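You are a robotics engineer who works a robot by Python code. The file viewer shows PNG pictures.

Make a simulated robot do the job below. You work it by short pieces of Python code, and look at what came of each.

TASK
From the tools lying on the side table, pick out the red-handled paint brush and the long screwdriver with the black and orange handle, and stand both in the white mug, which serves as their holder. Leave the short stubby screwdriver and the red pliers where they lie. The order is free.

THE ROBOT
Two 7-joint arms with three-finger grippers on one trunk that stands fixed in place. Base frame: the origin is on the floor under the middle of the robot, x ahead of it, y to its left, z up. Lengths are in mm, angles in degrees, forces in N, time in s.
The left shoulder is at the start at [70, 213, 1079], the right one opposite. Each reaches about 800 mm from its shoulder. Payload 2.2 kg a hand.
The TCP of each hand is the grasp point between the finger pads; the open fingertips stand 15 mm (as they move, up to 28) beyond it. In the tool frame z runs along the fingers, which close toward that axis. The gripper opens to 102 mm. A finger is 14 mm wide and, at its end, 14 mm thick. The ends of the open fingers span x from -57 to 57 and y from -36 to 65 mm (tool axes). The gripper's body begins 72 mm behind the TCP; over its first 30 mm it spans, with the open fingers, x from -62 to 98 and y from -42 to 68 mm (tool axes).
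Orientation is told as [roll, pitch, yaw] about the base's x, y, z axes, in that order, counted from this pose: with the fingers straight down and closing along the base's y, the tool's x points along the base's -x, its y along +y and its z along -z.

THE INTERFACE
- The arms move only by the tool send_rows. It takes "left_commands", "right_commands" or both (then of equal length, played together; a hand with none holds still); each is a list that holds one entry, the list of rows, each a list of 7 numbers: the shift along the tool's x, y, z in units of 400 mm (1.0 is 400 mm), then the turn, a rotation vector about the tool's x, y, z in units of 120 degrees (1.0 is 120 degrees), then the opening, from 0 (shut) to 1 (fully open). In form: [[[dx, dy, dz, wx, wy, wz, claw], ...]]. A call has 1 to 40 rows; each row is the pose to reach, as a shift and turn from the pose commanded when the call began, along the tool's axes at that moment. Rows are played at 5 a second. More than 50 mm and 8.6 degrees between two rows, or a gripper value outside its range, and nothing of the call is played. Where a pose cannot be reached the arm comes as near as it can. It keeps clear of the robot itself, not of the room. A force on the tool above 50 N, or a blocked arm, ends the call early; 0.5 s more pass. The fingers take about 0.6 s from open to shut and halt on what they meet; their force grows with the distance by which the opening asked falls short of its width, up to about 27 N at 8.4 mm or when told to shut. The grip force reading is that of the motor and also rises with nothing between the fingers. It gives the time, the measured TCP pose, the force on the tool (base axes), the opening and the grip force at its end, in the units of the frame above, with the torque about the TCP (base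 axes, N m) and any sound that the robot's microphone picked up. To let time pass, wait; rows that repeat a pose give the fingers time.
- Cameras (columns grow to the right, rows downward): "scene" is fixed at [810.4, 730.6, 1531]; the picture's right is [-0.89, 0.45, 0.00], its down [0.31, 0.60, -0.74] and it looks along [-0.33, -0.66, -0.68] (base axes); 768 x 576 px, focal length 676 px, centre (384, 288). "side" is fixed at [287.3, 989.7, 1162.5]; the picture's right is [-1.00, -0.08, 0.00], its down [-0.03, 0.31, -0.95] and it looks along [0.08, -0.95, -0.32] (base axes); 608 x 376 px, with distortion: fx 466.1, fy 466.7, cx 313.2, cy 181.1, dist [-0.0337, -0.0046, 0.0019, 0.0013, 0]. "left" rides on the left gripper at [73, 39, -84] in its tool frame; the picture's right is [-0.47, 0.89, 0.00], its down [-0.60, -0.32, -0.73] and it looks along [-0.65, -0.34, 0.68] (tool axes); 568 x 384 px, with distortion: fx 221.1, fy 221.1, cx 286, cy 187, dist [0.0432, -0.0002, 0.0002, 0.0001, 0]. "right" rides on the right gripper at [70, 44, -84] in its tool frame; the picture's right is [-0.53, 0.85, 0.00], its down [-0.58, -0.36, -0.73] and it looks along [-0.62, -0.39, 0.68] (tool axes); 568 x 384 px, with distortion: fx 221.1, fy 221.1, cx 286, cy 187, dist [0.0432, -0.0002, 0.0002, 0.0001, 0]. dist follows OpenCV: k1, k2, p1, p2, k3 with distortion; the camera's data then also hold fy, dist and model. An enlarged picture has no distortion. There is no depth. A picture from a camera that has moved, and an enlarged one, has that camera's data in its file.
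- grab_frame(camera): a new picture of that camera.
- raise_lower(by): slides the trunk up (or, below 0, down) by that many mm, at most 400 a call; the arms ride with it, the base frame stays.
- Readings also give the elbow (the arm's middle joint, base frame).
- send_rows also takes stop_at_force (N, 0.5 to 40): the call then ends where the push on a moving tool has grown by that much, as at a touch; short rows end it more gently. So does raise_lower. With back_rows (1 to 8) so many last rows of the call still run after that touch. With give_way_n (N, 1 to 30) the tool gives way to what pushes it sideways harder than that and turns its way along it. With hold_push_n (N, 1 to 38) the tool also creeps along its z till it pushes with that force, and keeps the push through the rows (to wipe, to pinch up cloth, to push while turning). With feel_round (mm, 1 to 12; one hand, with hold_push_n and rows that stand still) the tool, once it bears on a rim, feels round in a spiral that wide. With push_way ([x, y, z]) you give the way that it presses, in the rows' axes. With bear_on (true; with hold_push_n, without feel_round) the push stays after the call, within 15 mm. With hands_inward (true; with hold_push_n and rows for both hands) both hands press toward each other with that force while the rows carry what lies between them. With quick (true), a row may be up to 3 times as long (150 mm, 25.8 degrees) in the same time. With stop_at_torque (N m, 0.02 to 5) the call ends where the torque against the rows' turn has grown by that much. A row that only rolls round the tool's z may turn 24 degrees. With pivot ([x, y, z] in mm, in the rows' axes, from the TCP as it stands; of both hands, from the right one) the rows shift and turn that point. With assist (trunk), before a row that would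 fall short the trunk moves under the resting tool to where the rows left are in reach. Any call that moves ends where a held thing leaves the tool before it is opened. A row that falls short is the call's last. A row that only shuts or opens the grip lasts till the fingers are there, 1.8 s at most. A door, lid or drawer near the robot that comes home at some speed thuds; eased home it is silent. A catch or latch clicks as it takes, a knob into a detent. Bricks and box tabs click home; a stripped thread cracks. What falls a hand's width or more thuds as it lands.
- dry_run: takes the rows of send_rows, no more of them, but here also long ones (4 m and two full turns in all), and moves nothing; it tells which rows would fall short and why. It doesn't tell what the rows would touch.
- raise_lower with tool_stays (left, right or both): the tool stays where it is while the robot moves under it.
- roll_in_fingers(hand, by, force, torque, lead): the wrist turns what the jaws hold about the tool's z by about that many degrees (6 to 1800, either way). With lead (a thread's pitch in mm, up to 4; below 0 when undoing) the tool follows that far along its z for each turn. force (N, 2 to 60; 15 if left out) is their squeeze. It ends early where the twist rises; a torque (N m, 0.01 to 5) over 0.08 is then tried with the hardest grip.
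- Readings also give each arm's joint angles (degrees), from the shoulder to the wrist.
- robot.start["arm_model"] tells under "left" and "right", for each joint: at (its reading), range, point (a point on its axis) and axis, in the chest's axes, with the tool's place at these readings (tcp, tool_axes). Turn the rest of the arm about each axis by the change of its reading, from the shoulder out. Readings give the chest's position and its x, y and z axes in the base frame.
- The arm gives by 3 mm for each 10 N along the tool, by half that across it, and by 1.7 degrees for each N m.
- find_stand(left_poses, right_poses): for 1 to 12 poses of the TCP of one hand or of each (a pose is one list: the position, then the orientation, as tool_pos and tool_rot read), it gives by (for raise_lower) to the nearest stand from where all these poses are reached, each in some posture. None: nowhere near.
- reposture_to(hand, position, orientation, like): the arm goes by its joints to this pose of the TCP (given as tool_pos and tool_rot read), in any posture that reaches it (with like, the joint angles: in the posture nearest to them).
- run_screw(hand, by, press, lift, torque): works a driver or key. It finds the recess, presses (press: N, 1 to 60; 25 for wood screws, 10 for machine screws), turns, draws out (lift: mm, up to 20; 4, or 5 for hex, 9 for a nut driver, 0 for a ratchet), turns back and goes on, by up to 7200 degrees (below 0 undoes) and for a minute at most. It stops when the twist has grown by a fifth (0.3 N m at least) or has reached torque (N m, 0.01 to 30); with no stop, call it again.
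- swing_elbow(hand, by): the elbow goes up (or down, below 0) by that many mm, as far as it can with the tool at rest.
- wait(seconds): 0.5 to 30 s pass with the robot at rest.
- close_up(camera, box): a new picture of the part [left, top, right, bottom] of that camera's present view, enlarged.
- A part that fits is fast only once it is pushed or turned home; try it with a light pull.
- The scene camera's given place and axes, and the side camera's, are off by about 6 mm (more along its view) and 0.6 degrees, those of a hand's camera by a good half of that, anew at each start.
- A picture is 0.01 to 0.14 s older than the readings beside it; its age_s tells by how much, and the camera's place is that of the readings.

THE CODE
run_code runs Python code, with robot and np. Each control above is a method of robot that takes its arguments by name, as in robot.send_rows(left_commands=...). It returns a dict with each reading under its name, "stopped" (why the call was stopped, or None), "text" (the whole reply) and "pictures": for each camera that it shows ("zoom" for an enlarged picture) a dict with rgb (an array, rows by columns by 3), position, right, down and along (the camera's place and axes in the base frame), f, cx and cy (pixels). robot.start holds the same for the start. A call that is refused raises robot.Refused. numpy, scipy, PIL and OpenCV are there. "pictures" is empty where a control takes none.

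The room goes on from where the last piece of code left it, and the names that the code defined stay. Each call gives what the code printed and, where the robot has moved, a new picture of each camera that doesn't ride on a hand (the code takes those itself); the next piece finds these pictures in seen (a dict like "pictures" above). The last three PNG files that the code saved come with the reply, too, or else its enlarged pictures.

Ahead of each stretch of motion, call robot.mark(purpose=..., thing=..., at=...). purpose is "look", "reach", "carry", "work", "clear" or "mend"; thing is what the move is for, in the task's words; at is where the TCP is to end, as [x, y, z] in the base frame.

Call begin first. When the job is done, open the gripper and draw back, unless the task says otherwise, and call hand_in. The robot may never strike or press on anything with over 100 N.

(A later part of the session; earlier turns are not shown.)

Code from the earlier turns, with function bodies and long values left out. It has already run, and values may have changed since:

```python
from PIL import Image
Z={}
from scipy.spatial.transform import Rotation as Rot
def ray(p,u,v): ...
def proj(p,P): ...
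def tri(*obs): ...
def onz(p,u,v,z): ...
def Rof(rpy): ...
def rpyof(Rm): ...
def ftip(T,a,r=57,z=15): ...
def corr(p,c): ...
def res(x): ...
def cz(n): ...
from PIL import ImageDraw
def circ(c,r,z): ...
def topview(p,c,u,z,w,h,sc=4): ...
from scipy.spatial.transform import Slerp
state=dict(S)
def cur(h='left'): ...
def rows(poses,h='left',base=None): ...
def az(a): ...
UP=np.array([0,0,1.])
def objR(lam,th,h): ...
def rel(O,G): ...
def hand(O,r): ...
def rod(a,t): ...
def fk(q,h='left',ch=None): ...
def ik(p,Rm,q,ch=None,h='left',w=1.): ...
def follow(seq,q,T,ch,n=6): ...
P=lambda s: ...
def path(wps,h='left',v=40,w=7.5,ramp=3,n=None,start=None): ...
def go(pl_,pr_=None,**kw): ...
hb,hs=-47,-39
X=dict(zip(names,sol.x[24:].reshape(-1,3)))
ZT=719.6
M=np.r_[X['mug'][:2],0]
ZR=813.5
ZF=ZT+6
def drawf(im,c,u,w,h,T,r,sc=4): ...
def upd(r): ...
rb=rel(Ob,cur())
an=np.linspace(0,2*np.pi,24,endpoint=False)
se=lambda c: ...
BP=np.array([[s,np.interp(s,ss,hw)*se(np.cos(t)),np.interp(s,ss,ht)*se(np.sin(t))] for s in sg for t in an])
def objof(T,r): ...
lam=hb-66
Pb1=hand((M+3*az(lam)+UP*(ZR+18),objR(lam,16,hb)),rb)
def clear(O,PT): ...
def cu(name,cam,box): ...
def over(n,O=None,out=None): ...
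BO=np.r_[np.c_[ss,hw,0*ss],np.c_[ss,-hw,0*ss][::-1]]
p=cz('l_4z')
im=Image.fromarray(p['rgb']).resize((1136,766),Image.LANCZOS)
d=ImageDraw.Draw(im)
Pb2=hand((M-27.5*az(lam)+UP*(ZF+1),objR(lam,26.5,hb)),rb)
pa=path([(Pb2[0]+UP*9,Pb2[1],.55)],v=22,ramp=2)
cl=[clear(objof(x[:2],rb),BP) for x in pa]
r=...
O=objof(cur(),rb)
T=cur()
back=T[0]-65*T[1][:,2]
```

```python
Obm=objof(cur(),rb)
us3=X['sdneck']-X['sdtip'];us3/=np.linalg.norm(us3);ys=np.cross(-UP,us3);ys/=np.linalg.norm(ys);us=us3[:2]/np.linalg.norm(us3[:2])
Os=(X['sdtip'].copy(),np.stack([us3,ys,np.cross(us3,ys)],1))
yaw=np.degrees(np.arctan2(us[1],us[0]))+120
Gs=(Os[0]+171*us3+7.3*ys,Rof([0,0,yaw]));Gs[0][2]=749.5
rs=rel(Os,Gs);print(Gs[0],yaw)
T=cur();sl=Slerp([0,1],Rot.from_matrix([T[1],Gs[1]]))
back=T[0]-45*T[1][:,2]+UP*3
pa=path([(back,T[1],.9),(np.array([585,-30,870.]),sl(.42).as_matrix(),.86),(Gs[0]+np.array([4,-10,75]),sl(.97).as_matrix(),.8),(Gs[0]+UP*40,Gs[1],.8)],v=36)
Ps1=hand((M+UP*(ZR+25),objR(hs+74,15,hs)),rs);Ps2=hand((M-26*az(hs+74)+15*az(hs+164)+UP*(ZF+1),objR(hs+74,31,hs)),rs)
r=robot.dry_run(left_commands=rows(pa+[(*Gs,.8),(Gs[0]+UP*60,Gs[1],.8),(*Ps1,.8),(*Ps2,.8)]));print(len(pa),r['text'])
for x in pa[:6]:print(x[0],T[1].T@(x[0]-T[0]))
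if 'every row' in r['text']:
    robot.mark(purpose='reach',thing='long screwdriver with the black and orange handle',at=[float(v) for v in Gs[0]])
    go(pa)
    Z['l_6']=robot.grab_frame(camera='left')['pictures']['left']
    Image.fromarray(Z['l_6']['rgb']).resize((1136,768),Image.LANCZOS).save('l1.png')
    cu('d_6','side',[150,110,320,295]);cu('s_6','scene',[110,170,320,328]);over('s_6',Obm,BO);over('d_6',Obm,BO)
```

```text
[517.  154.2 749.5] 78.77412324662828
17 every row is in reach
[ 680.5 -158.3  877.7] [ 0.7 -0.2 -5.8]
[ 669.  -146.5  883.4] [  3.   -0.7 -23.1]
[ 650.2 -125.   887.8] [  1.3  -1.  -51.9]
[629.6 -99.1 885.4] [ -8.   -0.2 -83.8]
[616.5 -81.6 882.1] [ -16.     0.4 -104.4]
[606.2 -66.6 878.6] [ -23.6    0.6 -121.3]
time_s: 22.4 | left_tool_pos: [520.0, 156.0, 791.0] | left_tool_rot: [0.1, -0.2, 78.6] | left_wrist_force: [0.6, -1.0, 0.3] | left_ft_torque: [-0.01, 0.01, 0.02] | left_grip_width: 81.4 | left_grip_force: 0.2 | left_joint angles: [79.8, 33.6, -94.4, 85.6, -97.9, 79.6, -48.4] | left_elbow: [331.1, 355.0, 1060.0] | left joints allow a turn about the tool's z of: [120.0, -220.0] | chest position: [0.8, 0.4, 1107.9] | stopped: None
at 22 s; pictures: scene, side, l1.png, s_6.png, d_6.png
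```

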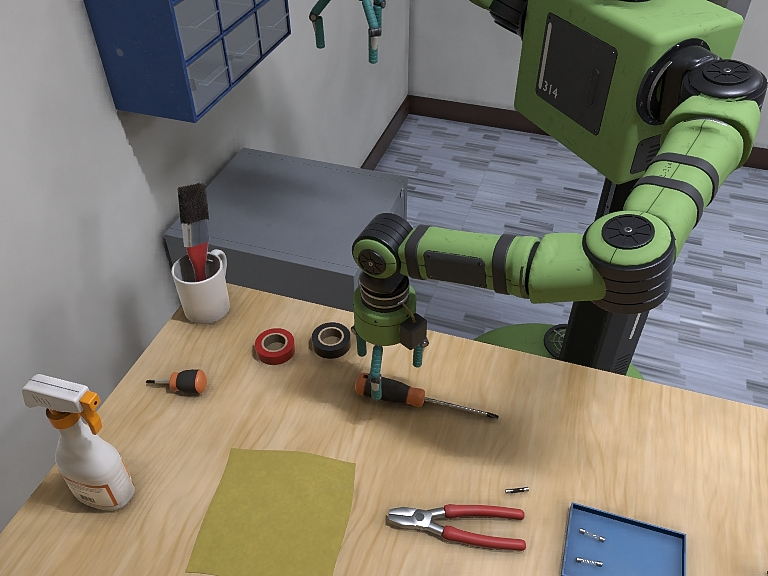

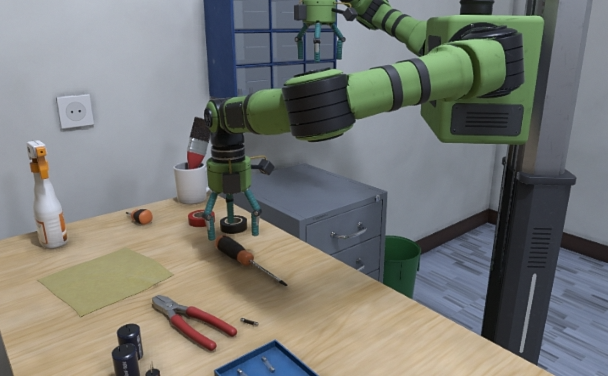

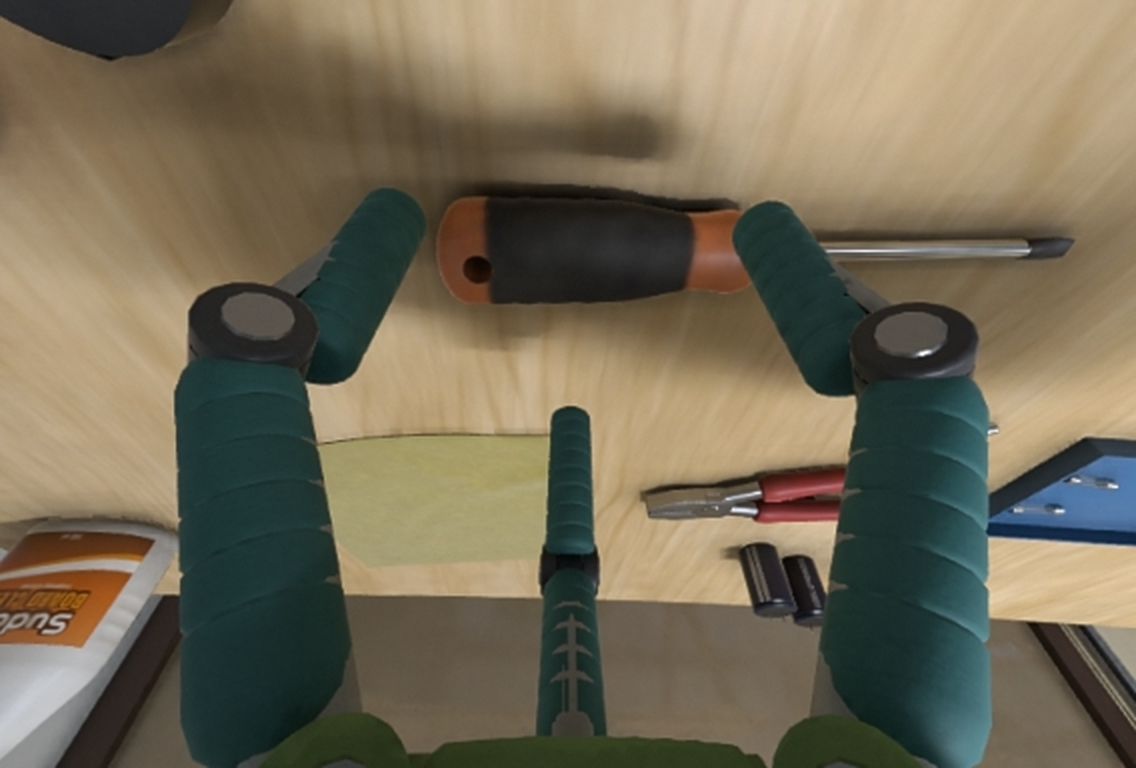

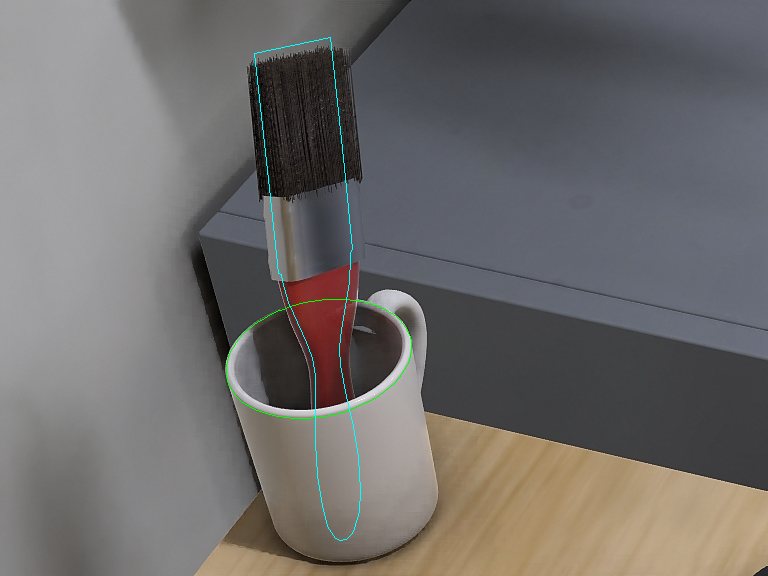

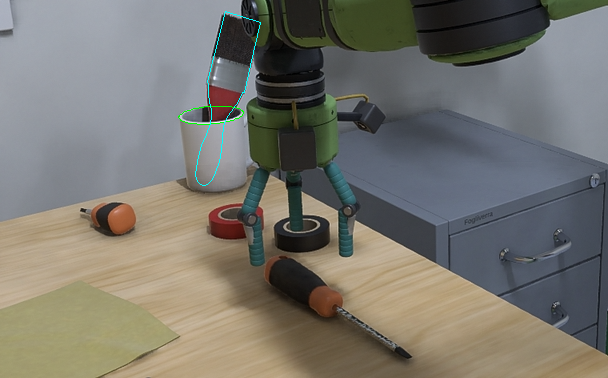

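```python
t_,e1=tri((cz('l_6'),1073/2,246/2),(cz('s_sd'),737,394),(cz('d_sd'),465,321));h_,e2=tri((cz('l_6'),477/2,269/2),(cz('s_sd'),98,199),(cz('d_sd'),149,73))
print(t_,e1,h_,e2)
drawf(topview(cz('l_6'),X['sdtip'],us,lambda a,b:723.6+a*0.054,(-15,235),(-55,65)),X['sdtip'],us,(-15,235),(-55,65),Gs,47.7).save('ts.png')
if max(e1.max(),e2.max())<2.5:
    r=go(path([(*Gs,.8)],v=18,ramp=2))
    if not r['stopped'] and np.linalg.norm(r['left_wrist_force'])<4:
        T=cur();go([(*T,.6),(*T,.46),(*T,.3)])
    Z['l_7']=robot.grab_frame(camera='left')['pictures']['left']
    Image.fromarray(Z['l_7']['rgb']).resize((1136,768),Image.LANCZOS).save('l1.png')
    cu('s_7','scene',[345,335,505,455])
```

```text
[393.9 273.6 725. ] [0.1 0.2 0.2] [542.4 138.2 751. ] [1.  0.3 0.8]
time_s: 23.9 | left_tool_pos: [515.3, 154.2, 749.9] | left_tool_rot: [0.1, -0.1, 78.7] | left_wrist_force: [0.0, 0.4, -0.3] | left_ft_torque: [0.02, -0.01, 0.0] | left_grip_width: 81.4 | left_grip_force: 0.0 | left_joint angles: [76.5, 32.1, -97.2, 83.0, -100.0, 74.6, -48.4] | left_elbow: [328.4, 349.6, 1042.4] | left joints allow a turn about the tool's z of: [120.0, -220.0] | chest position: [0.8, 0.4, 1108.8] | stopped: None
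time_s: 25.2 | left_tool_pos: [515.6, 154.6, 749.9] | left_tool_rot: [0.0, -0.2, 78.6] | left_wrist_force: [1.4, 0.0, 1.0] | left_mean force: [0.36, 0.11, 0.38] | left_ft_torque: [-0.01, -0.02, -0.02] | left_grip_width: 42.0 | left_grip_force: 27.6 | left_joint angles: [76.5, 32.1, -97.2, 83.0, -100.1, 74.6, -48.5] | left_elbow: [333.3, 349.3, 1039.2] | left joints allow a turn about the tool's z of: [120.0, -220.0] | chest position: [0.8, 0.4, 1108.8] | stopped: None
at 25 s; pictures: scene, side, ts.png, l1.png, s_7.png
```

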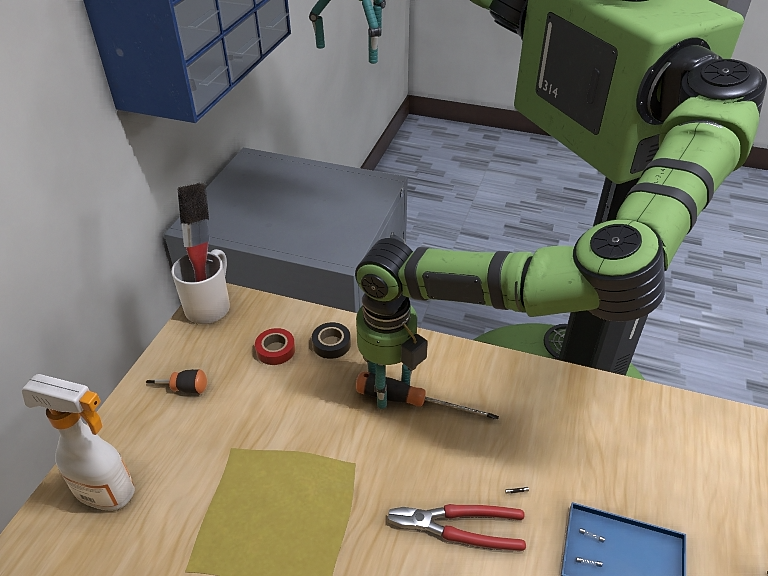

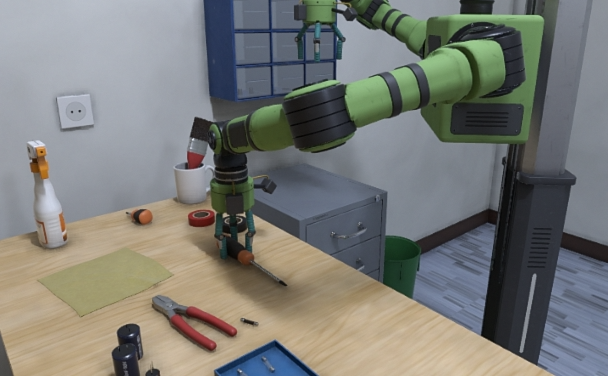

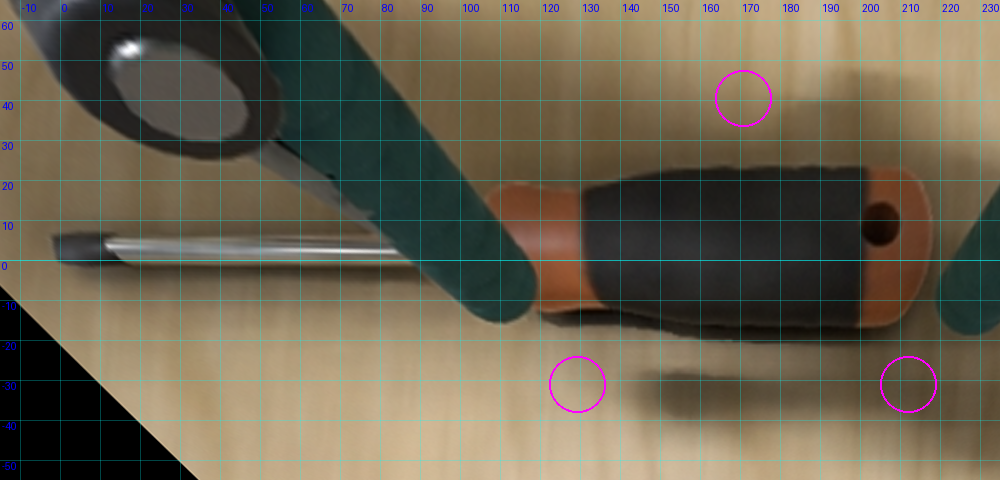

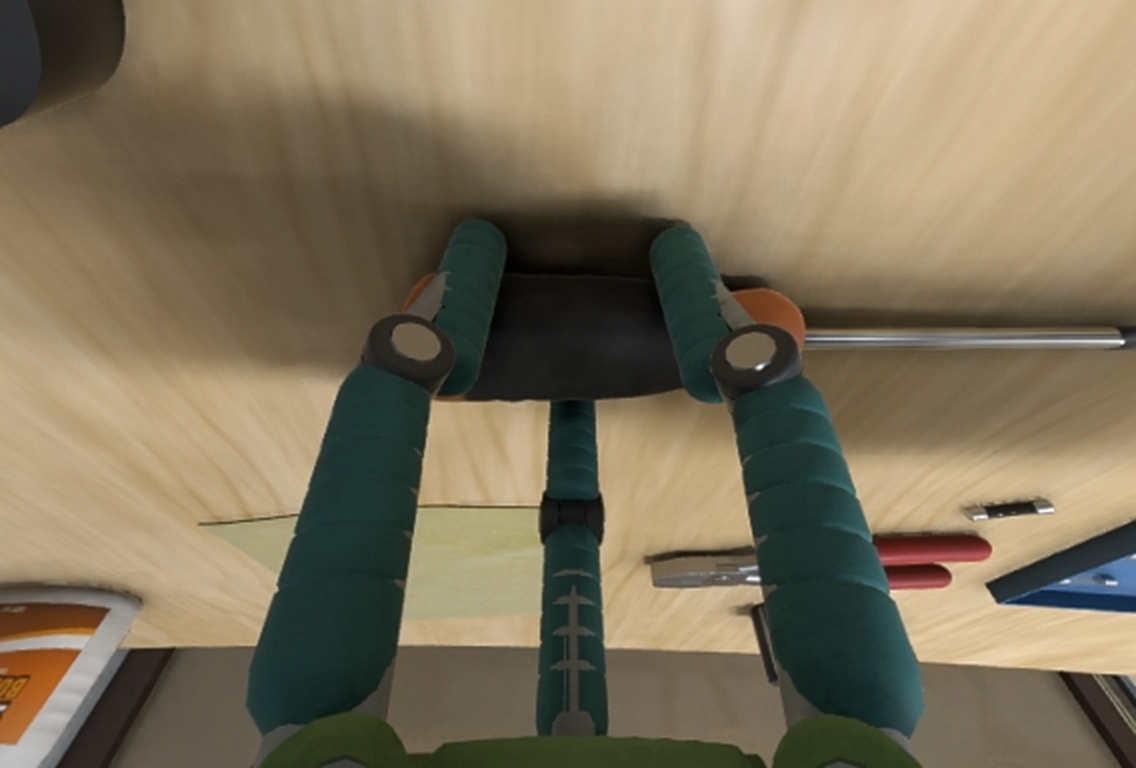

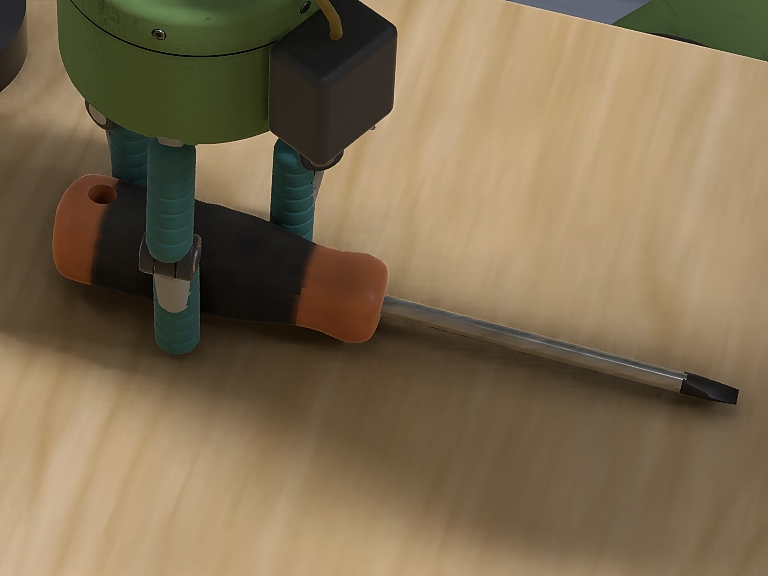

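```python
from scipy.spatial import cKDTree
tip=onz(cz('s_sd'),738,397,725.);neck=onz(cz('s_sd'),381,304,731.)
us3=(neck-tip)/np.linalg.norm(neck-tip);ys=np.cross(-UP,us3);ys/=np.linalg.norm(ys)
Os=(tip,np.stack([us3,ys,np.cross(us3,ys)],1));rs=rel(Os,cur());print(tip,neck,rs[0])
s2=np.array([0,15,109.9,110,113,118,130,150,205,213]);r2=np.array([3,3.3,3.1,8,12,13.5,12.5,16,16,9])
SP=np.array([[s,np.interp(s,s2,r2)*np.cos(t),np.interp(s,s2,r2)*np.sin(t)] for s in np.arange(0,214,2.) for t in an])
SO=np.r_[np.c_[s2,r2,0*s2],np.c_[s2,-r2,0*s2][::-1]]
kd=cKDTree(BP@Obm[1].T+Obm[0])
def cb(O): return round(float(kd.query(SP@O[1].T+O[0])[0].min()),1)
def splace(l,off,h,dz=0,gap=2.):
    half=np.sqrt((36-3-gap)**2-off**2);p=M-half*az(l)+off*az(l+90)+UP*(ZF+1.5+dz)
    for th in np.arange(38,15,-.5):
        O=(p-UP*dz,objR(l,th,h))
        if clear(O,SP)[1]>=1.5:break
    return (p,O[1]),th
for l in(25,35,45,55):
    for off in(12,14,16,18,20):
        O,th=splace(l,off,-37);q,e=ik(*hand(O,rs),np.array([66,2,-70,45,-120,10,-40.]))
        print(l,off,th,clear(O,SP),cb(O),q,round(e,1))
```

```text
[394.4 274.6 725. ] [475.7 199.6 731. ] [171.5   6.  -15.6]
25 12 33.0 (2.4, 1.5, -0.1) 0.3 [  66.8   -4.3  -67.9   33.  -106.5   13.1  -46. ] 0.0
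25 14 32.5 (2.4, 1.7, -0.1) 1.8 [  66.7   -3.2  -69.1   34.9 -109.1   12.7  -42.5] 0.0
25 16 31.5 (2.3, 1.5, -0.1) 3.6 [  66.3   -1.9  -69.7   37.5 -114.2   12.3  -37.6] 0.0
25 18 30.0 (2.3, 1.9, 0.0) 5.5 [  64.8   -0.7  -67.6   40.8 -121.6   12.7  -33.6] 0.0
25 20 28.5 (2.2, 1.9, 0.1) 7.3 [  63.     0.1  -64.7   43.5 -127.2   13.5  -32.3] 0.0
35 12 33.0 (2.4, 1.5, -0.1) 0.6 [  62.7    0.3  -67.7   41.  -114.6    7.   -36.7] 0.0
35 14 32.5 (2.4, 1.7, -0.1) 2.1 [  61.6    0.8  -65.4   42.5 -118.2    7.9  -35.8] 0.0
35 16 31.0 (2.3, 2.3, -0.0) 4.0 [  59.5    1.   -61.1   45.1 -124.6    9.4  -35.1] 0.0
35 18 30.0 (2.3, 1.9, 0.0) 5.9 [  58.2    1.3  -58.9   46.8 -127.8   10.3  -35.1] 0.0
35 20 28.5 (2.2, 1.9, 0.1) 7.7 [  56.5    1.5  -56.2   48.9 -131.4   11.3  -35.6] 0.0
45 12 33.0 (2.4, 1.5, -0.1) 0.6 [  59.1    3.3  -67.9   45.4 -114.2   -0.6  -37. ] 0.0
45 14 32.5 (2.4, 1.7, -0.1) 2.2 [  57.7    3.4  -64.6   46.8 -115.9    0.9  -38.9] 0.0
45 16 31.0 (2.3, 2.3, -0.0) 4.1 [  55.1    3.   -58.9   49.  -120.9    3.4  -41. ] 0.0
45 18 30.0 (2.3, 1.9, 0.0) 5.9 [  53.6    3.   -56.    50.5 -124.     4.8  -41.6] 0.0
45 20 28.5 (2.2, 1.9, 0.1) 7.9 [  51.9    2.7  -52.9   52.4 -127.9    6.3  -42.4] 0.0
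55 12 33.0 (2.4, 1.5, -0.1) 0.6 [  57.2    5.2  -71.5   47.  -116.1  -10.5  -33.2] 0.0
55 14 32.5 (2.4, 1.7, -0.1) 2.0 [  56.3    5.6  -69.7   48.4 -116.    -9.4  -35.6] 0.0
55 16 31.0 (2.3, 2.3, -0.0) 4.0 [  54.3    5.6  -65.4   50.6 -116.3   -7.   -40.8] 0.0
55 18 30.0 (2.3, 1.9, 0.0) 5.9 [  52.7    5.6  -62.1   52.3 -117.2   -5.1  -44. ] 0.0
55 20 28.5 (2.2, 1.9, 0.1) 7.9 [  50.5    5.1  -57.5   54.2 -119.8   -2.5  -47.3] 0.0
at 25 s; pictures: none, as the robot has not moved
```

```python
l,off,hs=38,16,-39
O2,th=splace(l,off,hs);Ps2=hand(O2,rs)
O1=(M+17*az(l+90)+14*az(l)+UP*(ZR+16),objR(l,23,hs));Ps1=hand(O1,rs)
T=cur();sl=Slerp([0,1],Rot.from_matrix([T[1],Ps1[1]]))
pa=path([(T[0]+UP*45,T[1],.3),(np.array([545,125,875.]),sl(.25).as_matrix(),.3),(np.array([650,15,985.]),sl(.75).as_matrix(),.3),(Ps1[0]+UP*16-10*az(hs),Ps1[1],.3),(*Ps1,.3)],w=7.8)
q=np.array(state['left_joint angles'])
pin=path([(*Ps2,.3)],v=15,start=Ps1,ramp=1)
for p_,R_,g in pa+pin:
    q,e=ik(p_,R_,q);O=objof((p_,R_),rs);print(p_,O[0],q.round(0),round(e,1),clear(O,SP)[:2],cb(O))
r=robot.dry_run(left_commands=rows(pa+pin+[(Ps2[0]-70*Ps2[1][:,2],Ps2[1],.55)]));print(len(pa),r['text'])
if 'every row' in r['text'] and min(min(clear(objof(x[:2],rs),SP)[1],cb(objof(x[:2],rs))) for x in pa)>12:
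    robot.mark(purpose='carry',thing='long screwdriver with the black and orange handle',at=[float(v) for v in Ps2[0]])
    go(pa)
    Z['l_8']=robot.grab_frame(camera='left')['pictures']['left']
    O=objof(cur(),rs);over('l_8',O,SO)
    cu('d_8','side',[100,60,300,215]);cu('s_8','scene',[60,130,324,328])
    over('d_8',O,SO);over('s_8',O,SO)
```

```text
[515.6 154.6 756.2] [394.4 274.6 731.3] [  77.   33.  -97.   84. -100.   75.  -48.] 0.0 (269.8, 999.0) 291.8
[515.6 154.6 775. ] [394.4 274.6 750.1] [ 79.  33. -96.  86. -99.  77. -47.] 0.0 (269.8, 271.6) 292.5
[516.3 153.9 806.2] [395.  273.3 779.6] [ 82.  35. -95.  88. -96.  80. -47.] 0.0 (999.0, 268.6) 295.0
[524.9 145.3 836.4] [402.5 257.7 790.8] [ 84.  38. -93.  92. -96.  77. -45.] 0.0 (999.0, 255.7) 288.8
[534.9 135.3 856.8] [413.2 238.3 791.4] [ 84.  40. -90.  95. -96.  72. -42.] 0.0 (999.0, 243.2) 280.9
[546.5 123.4 877.7] [427.9 215.8 793.4] [ 84.  42. -88.  97. -97.  68. -41.] 0.0 (999.0, 232.2) 273.2
[560.6 108.6 900.9] [446.9 188.7 799.1] [ 84.  43. -85.  98. -98.  63. -39.] 0.0 (999.0, 221.6) 261.6
[576.4  91.7 922.8] [468.9 157.7 805.5] [ 83.  42. -83.  98. -99.  58. -36.] 0.0 (999.0, 213.1) 246.5
[593.9  72.9 943.2] [493.8 123.4 812.3] [  83.   41.  -81.   97. -102.   52.  -33.] 0.0 (999.0, 207.9) 232.8
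[613.1  52.5 961.4] [521.8  86.3 819.2] [  81.   39.  -80.   96. -106.   47.  -29.] 0.0 (999.0, 196.2) 218.6
[634.4  30.6 976.8] [553.   46.9 825.8] [  80.   36.  -78.   93. -112.   41.  -25.] 0.0 (999.0, 175.4) 200.6
[658.    7.2 988.3] [587.6   5.5 831. ] [  77.   32.  -76.   89. -119.   35.  -20.] 0.0 (999.0, 141.6) 172.2
[682.6 -15.9 996.5] [624.4 -35.4 835.5] [  74.   27.  -73.   83. -127.   29.  -16.] 0.0 (999.0, 92.3) 133.7
[ 709.4  -40.3 1003.4] [664.  -76.9 841.2] [  70.   19.  -68.   74. -134.   23.  -15.] 0.0 (999.0, 42.7) 80.0
[ 732.8  -60.9 1007. ] [ 695.  -107.   845.3] [  70.   13.  -67.   63. -133.   16.  -19.] 0.0 (999.0, 30.6) 42.1
[742.8 -69.2 996.9] [ 705.4 -115.8  835.2] [  71.   10.  -69.   57. -129.   13.  -23.] 0.0 (999.0, 22.9) 29.7
[744.8 -70.7 991.2] [ 707.4 -117.4  829.5] [  71.    9.  -69.   55. -127.   12.  -25.] 0.0 (999.0, 18.8) 27.1
[744.  -71.5 984.1] [ 705.4 -119.   823. ] [  70.    9.  -68.   55. -126.   12.  -26.] 0.0 (999.0, 15.4) 24.5
[742.3 -72.9 970. ] [ 701.4 -122.2  810. ] [  68.    8.  -68.   54. -126.   11.  -27.] 0.0 (999.0, 13.9) 18.5
[740.7 -74.4 955.9] [ 697.4 -125.5  797.1] [  67.    7.  -67.   53. -125.   10.  -29.] 0.0 (999.0, 13.2) 12.0
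[739.1 -75.9 941.9] [ 693.5 -128.7  784.3] [  66.    7.  -67.   52. -123.    9.  -30.] 0.0 (999.0, 12.3) 8.7
[737.4 -77.3 927.8] [ 689.6 -131.9  771.5] [  65.    6.  -68.   51. -121.    8.  -32.] 0.0 (999.0, 10.9) 7.1
[735.8 -78.8 913.7] [ 685.7 -135.1  758.7] [  64.    6.  -70.   49. -118.    6.  -33.] 0.0 (11.6, 8.9) 6.1
[734.2 -80.3 899.6] [ 681.8 -138.3  746. ] [  65.    5.  -74.   47. -114.    3.  -33.] 0.0 (8.2, 6.4) 5.3
[732.5 -81.7 885.5] [ 678.  -141.5  733.4] [  66.    5.  -80.   45. -110.   -1.  -31.] 0.0 (4.4, 3.3) 4.5
[731.7 -82.5 878.5] [ 676.  -143.1  727.1] [  67.    4.  -84.   44. -108.   -3.  -29.] 0.0 (2.3, 1.5) 4.1
17 every row is in reach
time_s: 29.1 | left_tool_pos: [744.5, -69.9, 990.4] | left_tool_rot: [-75.9, 53.2, 61.6] | left_wrist_force: [0.8, -0.1, -1.2] | left_ft_torque: [0.01, -0.03, -0.02] | left_grip_width: 41.8 | left_grip_force: 26.7 | left_joint angles: [72.7, 9.5, -73.0, 55.1, -129.2, 10.2, -18.6] | left_elbow: [357.7, 235.2, 1023.4] | left joints allow a turn about the tool's z of: [200.0, -210.0] | chest position: [1.0, 0.4, 1108.1] | stopped: None
at 29 s; pictures: scene, side, l_8.png, d_8.png, s_8.png
```

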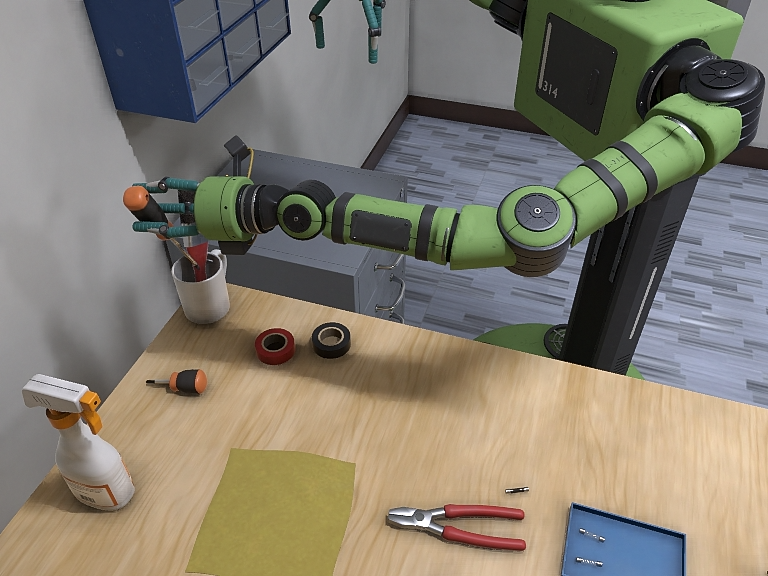

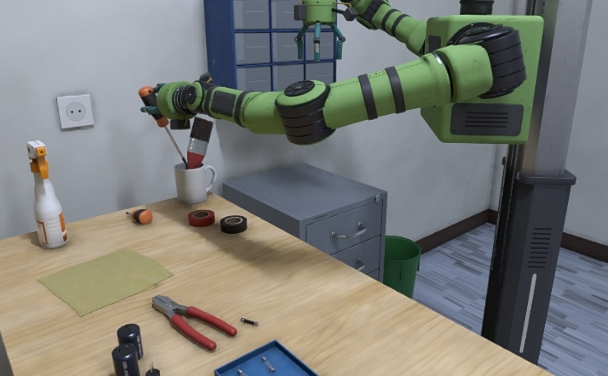

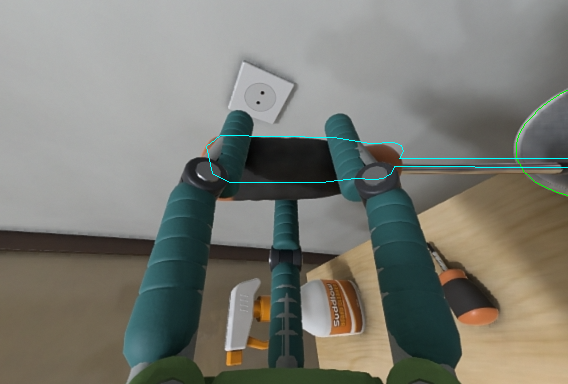

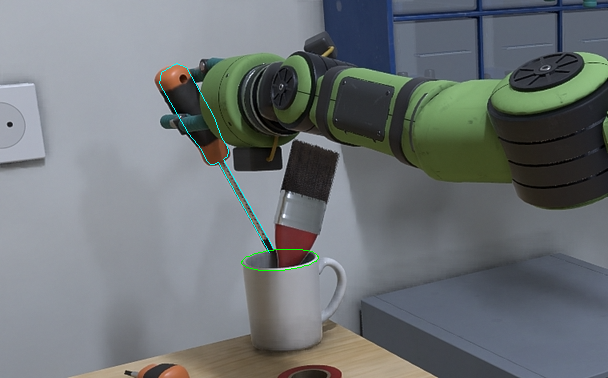

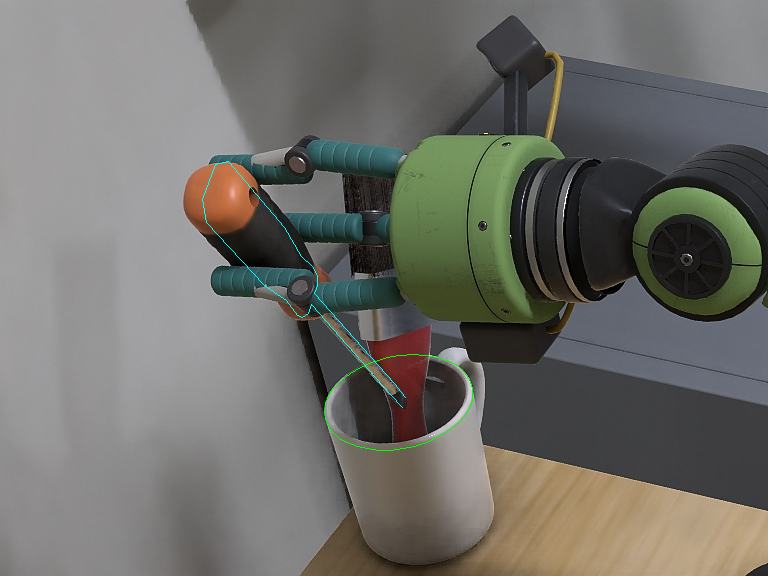

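```python
def handpts(op):
    r_=op/2+7;pts=[(np.array([-44,26,-98.]),28),(np.array([81,44,-94.]),25)]
    pts+=[(np.array([40*np.cos(t),40*np.sin(t),z]),7) for t in an for z in(-76,-100,-130)]
    for a_ in(90,210,330):
        e_=az(a_);pts+=[(e_*r_+UP*z,7) for z in range(-20,26,5)]+[(e_*(r_+8.5)+UP*-23,11)]
    return pts
kdm=cKDTree(np.vstack([circ(M,40,z) for z in np.arange(ZR,ZT,-5)]))
def hclear(T,op): return [round(min(k.query(T[0]+T[1]@p)[0]-r_ for p,r_ in handpts(op))) for k in(kd,kdm)]
up=(Ps1[0]-Ps2[0]);up/=up[2]
pa=path([(Ps2[0]+up*9,Ps2[1],.3)],v=22,ramp=2)
cl=[(*clear(objof(x[:2],rs),SP)[:2],cb(objof(x[:2],rs)),*hclear(x,45)) for x in pa];print(cl,hclear(Ps2,80))
assert min(min(c) for c in cl)>1.5
r=go(pa)
if not r['stopped'] and np.linalg.norm(r['left_wrist_force'])<3.5:
    r=go(path([(Ps2[0]-UP*3.5,Ps2[1],.3)],n=5,ramp=1),stop_at_force=2.5)
O=objof(cur(),rs);print(O[0],clear(O,SP),cb(O))
cu('r_9','right',[330,60,530,196]);cu('d_9','side',[120,105,280,215]);cu('s_9','scene',[110,170,320,328])
over('d_9',O,SO);over('s_9',O,SO)
```

```text
[(999.0, 15.8, 25.1, 97, 144), (999.0, 13.9, 18.5, 88, 129), (999.0, 13.1, 10.3, 75, 109), (999.0, 11.5, 7.5, 63, 89), (9.3, 8.7, 6.3, 51, 69), (5.0, 5.7, 5.4, 42, 54), (3.5, 4.5, 5.1, 39, 49)] [20, 33]
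time_s: 31.0 | left_tool_pos: [734.6, -81.6, 889.5] | left_tool_rot: [-67.6, 60.2, 69.1] | left_wrist_force: [-0.1, 0.6, -0.7] | left_ft_torque: [0.05, 0.0, 0.0] | left_grip_width: 41.8 | left_grip_force: 26.5 | left_joint angles: [67.9, 5.0, -83.0, 44.8, -119.8, -1.1, -17.3] | left_elbow: [349.6, 213.5, 998.6] | left joints allow a turn about the tool's z of: [190.0, -210.0] | chest position: [0.9, 0.4, 1108.1] | stopped: None
time_s: 32.5 | left_tool_pos: [731.1, -80.7, 881.1] | left_tool_rot: [-68.5, 60.8, 68.2] | left_wrist_force: [0.0, -0.3, -0.7] | left_ft_torque: [-0.03, 0.02, 0.04] | left_grip_width: 41.8 | left_grip_force: 27.1 | left_joint angles: [67.3, 4.5, -84.3, 43.6, -119.2, -3.4, -17.0] | left_elbow: [351.8, 208.8, 995.3] | left joints allow a turn about the tool's z of: [190.0, -210.0] | chest position: [0.9, 0.3, 1108.1] | stopped in row 5 (left hand): the force on the tool changed by as much as was asked; the commanded pose now lies on the row's line, as far along as the tool got | stopped: stopped in row 5 (left hand): the force on the tool changed by as much as was asked; the commanded pose now lies on the row's line, as far along as the tool got
[ 675.4 -142.6  730.2] (1.7, 2.1, 3.0) 5.5
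at 32 s; pictures: scene, side, r_9.png, d_9.png, s_9.png
```

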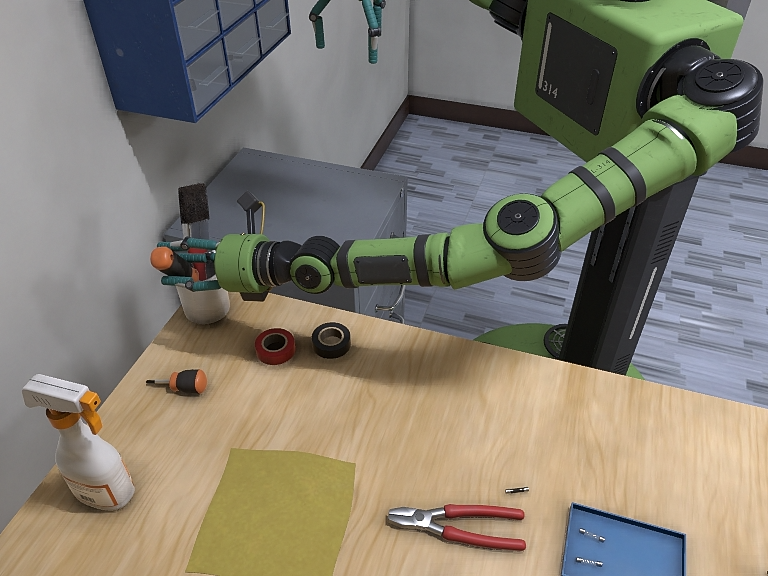

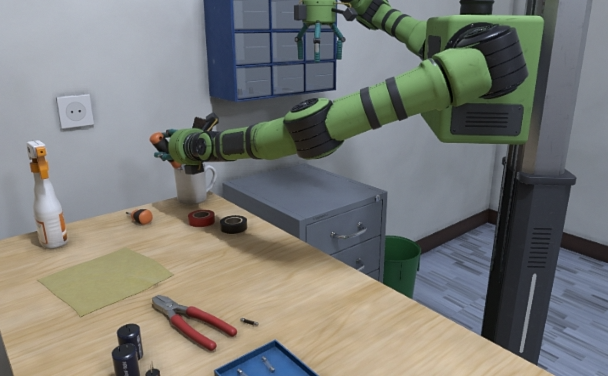

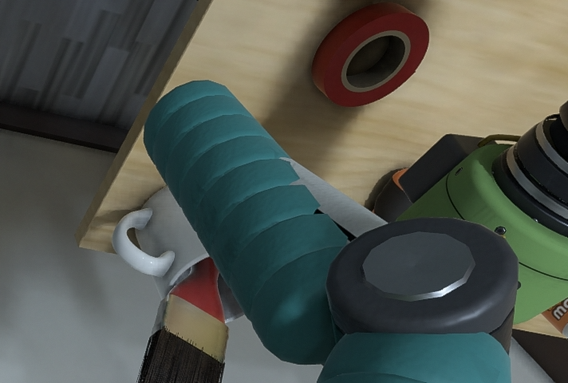

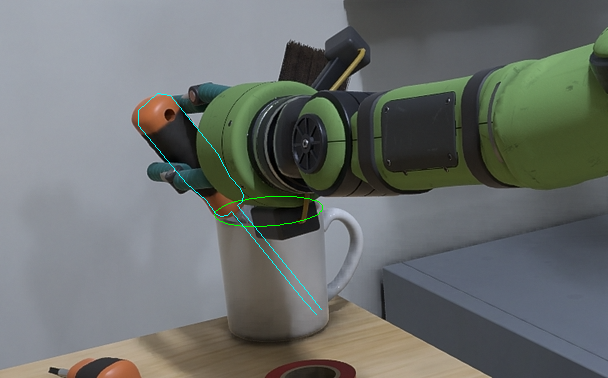

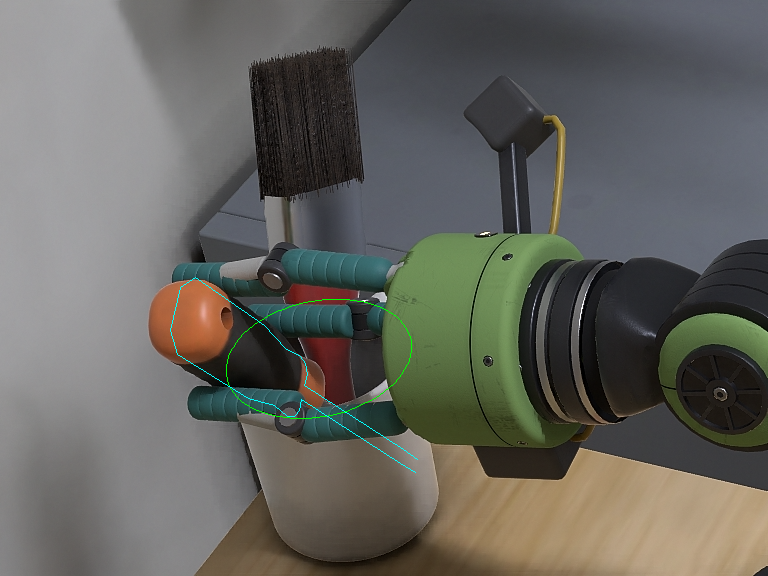

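```python
cu('l_9','left',[330,60,568,260]);over('l_9')
Image.fromarray(np.array(Image.open('l_9.png'))).resize((1136,766),Image.LANCZOS).save('l_9.png')
cu('d_9','side',[140,140,240,205]);over('d_9',O,SO)
```

```text
at 32 s; pictures: l_9.png, d_9.png
```

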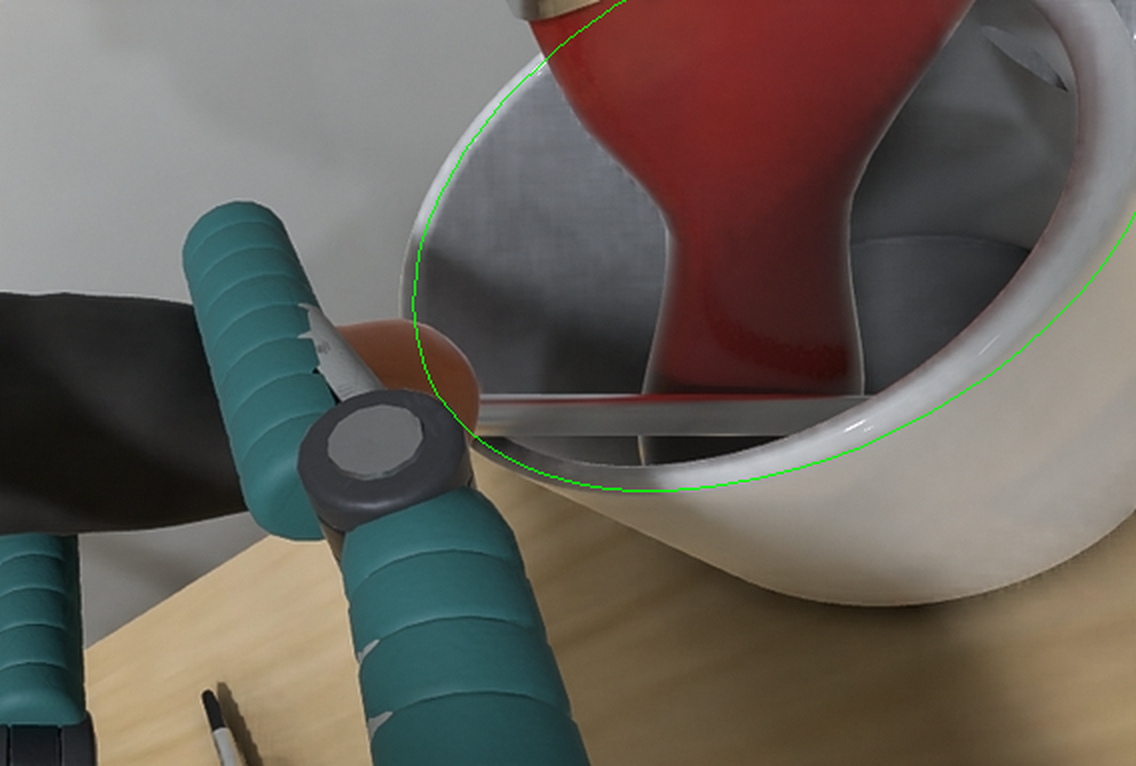

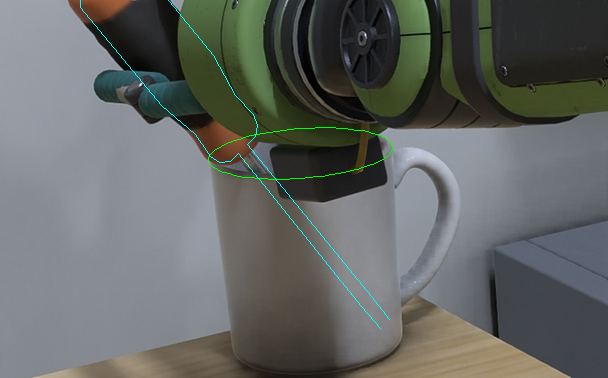

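```python
T=cur();back=T[0]-130*T[1][:,2]+UP*45
robot.mark(purpose='clear',thing='long screwdriver with the black and orange handle',at=[float(v) for v in back])
go([(*T,.47),(*T,.56),(*T,.72)])
cu('l_10','left',[200,40,568,290]);cu('d_10','side',[120,105,280,215]);cu('s_10','scene',[110,170,320,328])
over('l_10');over('d_10',O,SO);over('s_10',O,SO)
```

```text
time_s: 33.4 | left_tool_pos: [732.3, -80.4, 883.9] | left_tool_rot: [-68.6, 60.7, 68.2] | left_wrist_force: [0.5, -0.4, -0.3] | left_mean force: [0.02, 0.12, -0.3] | left_ft_torque: [0.01, 0.03, -0.01] | left_grip_width: 71.3 | left_grip_force: 0.1 | left_joint angles: [67.3, 4.6, -84.0, 43.8, -119.3, -3.1, -17.2] | left_elbow: [351.3, 210.6, 994.5] | left joints allow a turn about the tool's z of: [190.0, -210.0] | chest position: [0.8, 0.4, 1108.1] | stopped: None
at 33 s; pictures: scene, side, l_10.png, d_10.png, s_10.png
```

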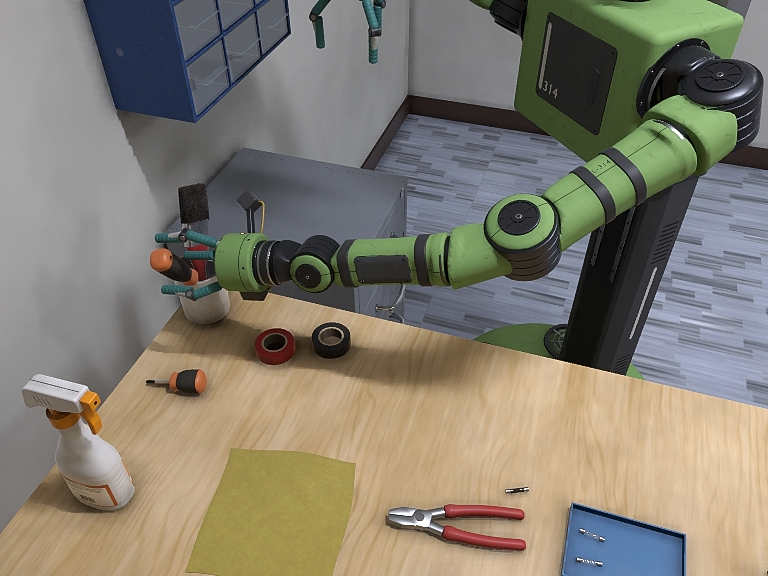

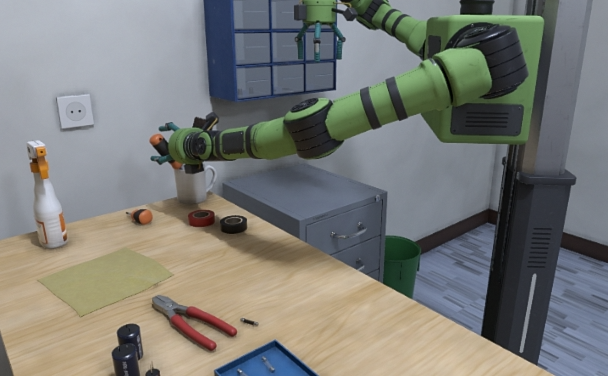

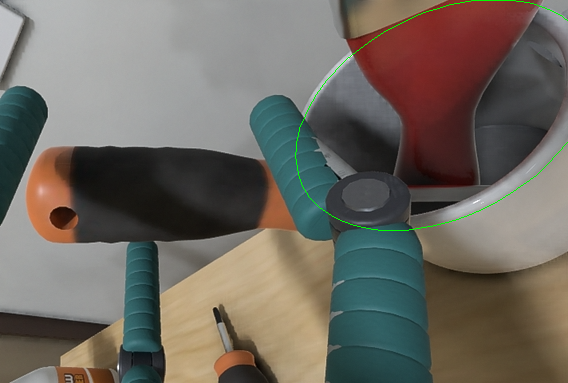

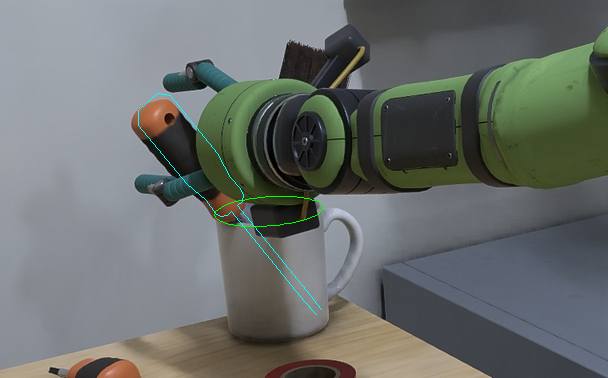

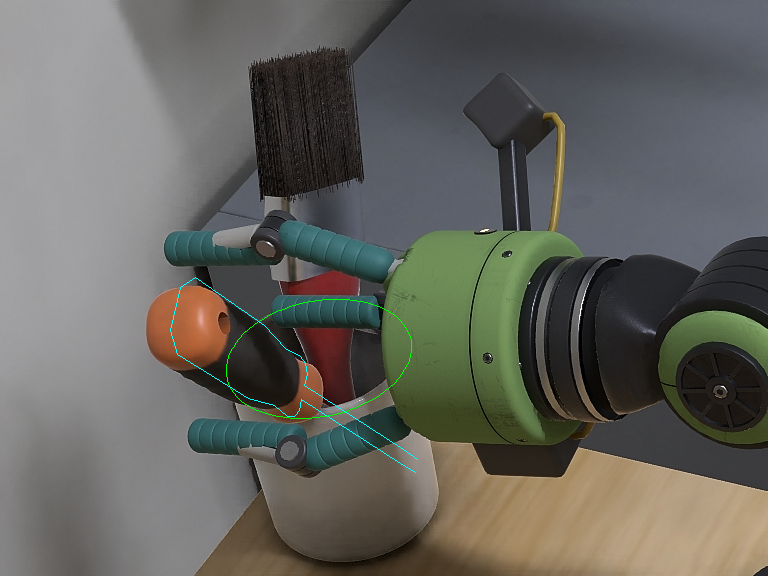

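```python
T=cur()
pa=path([(T[0]-55*T[1][:,2]+UP*1,T[1],.72),(back,T[1],.98)],v=28,ramp=2)
r=robot.dry_run(left_commands=rows(pa));print(r['text'],[hclear(x,x[2]*102) for x in pa])
if 'every row' in r['text']:
    go(pa)
    cu('l_11','left',[200,40,568,290]);cu('d_11','side',[120,105,280,215]);cu('s_11','scene',[110,170,320,328])
```

```text
every row is in reach [[28, 42], [39, 43], [60, 49], [82, 65], [103, 85], [123, 108], [138, 125], [142, 130]]
time_s: 35.5 | left_tool_pos: [634.5, 2.3, 947.6] | left_tool_rot: [-68.0, 60.2, 68.9] | left_wrist_force: [-0.3, 0.6, -0.4] | left_ft_torque: [-0.04, 0.02, -0.01] | left_grip_width: 97.5 | left_grip_force: 0.0 | left_joint angles: [41.2, 23.7, -43.5, 96.6, -144.3, 31.5, -18.1] | left_elbow: [272.6, 316.1, 908.2] | left joints allow a turn about the tool's z of: [190.0, -130.0] | chest position: [0.8, 0.4, 1108.1] | stopped: None
at 35 s; pictures: scene, side, l_11.png, d_11.png, s_11.png
```

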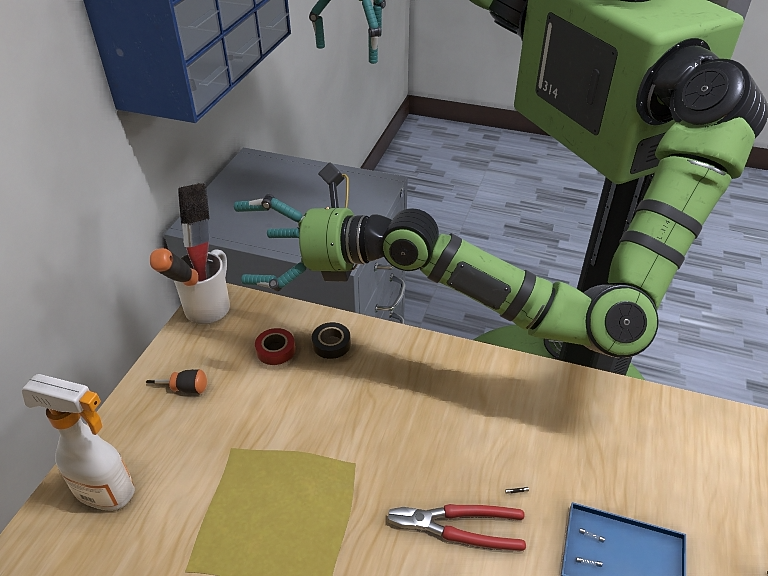

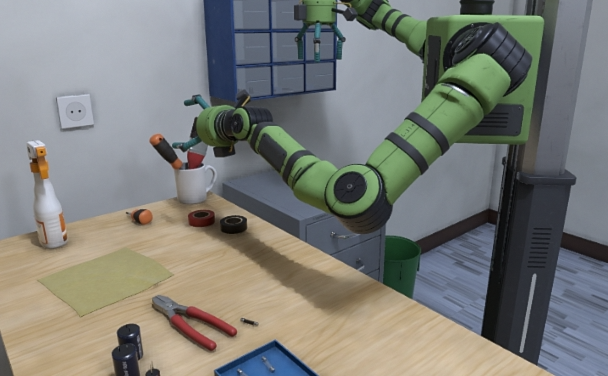

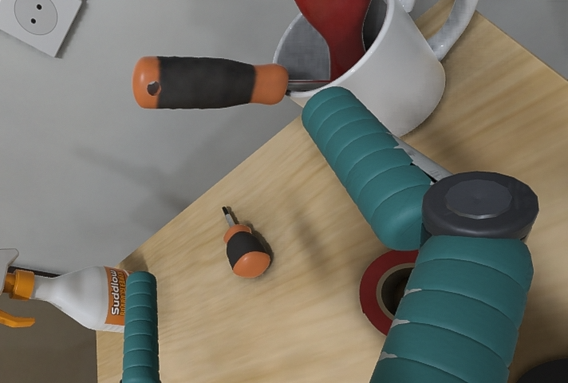

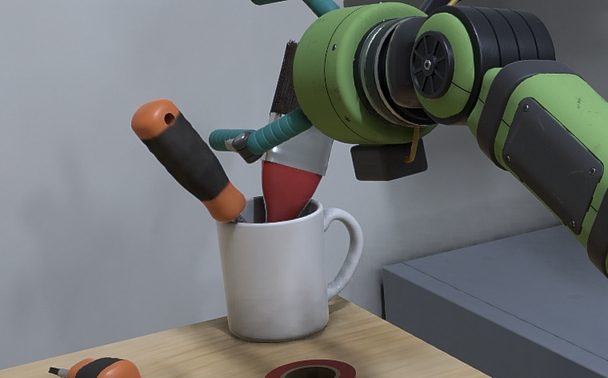

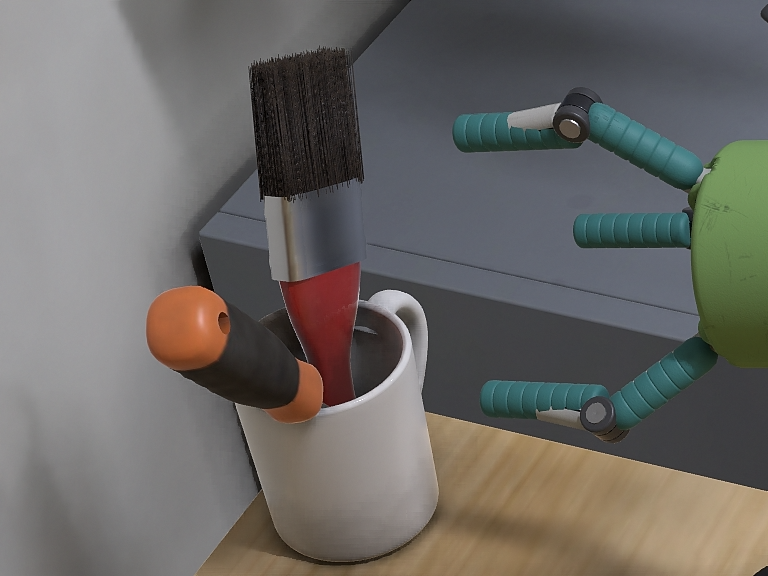

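Request:
hand_in()

```text
Handed in.
```

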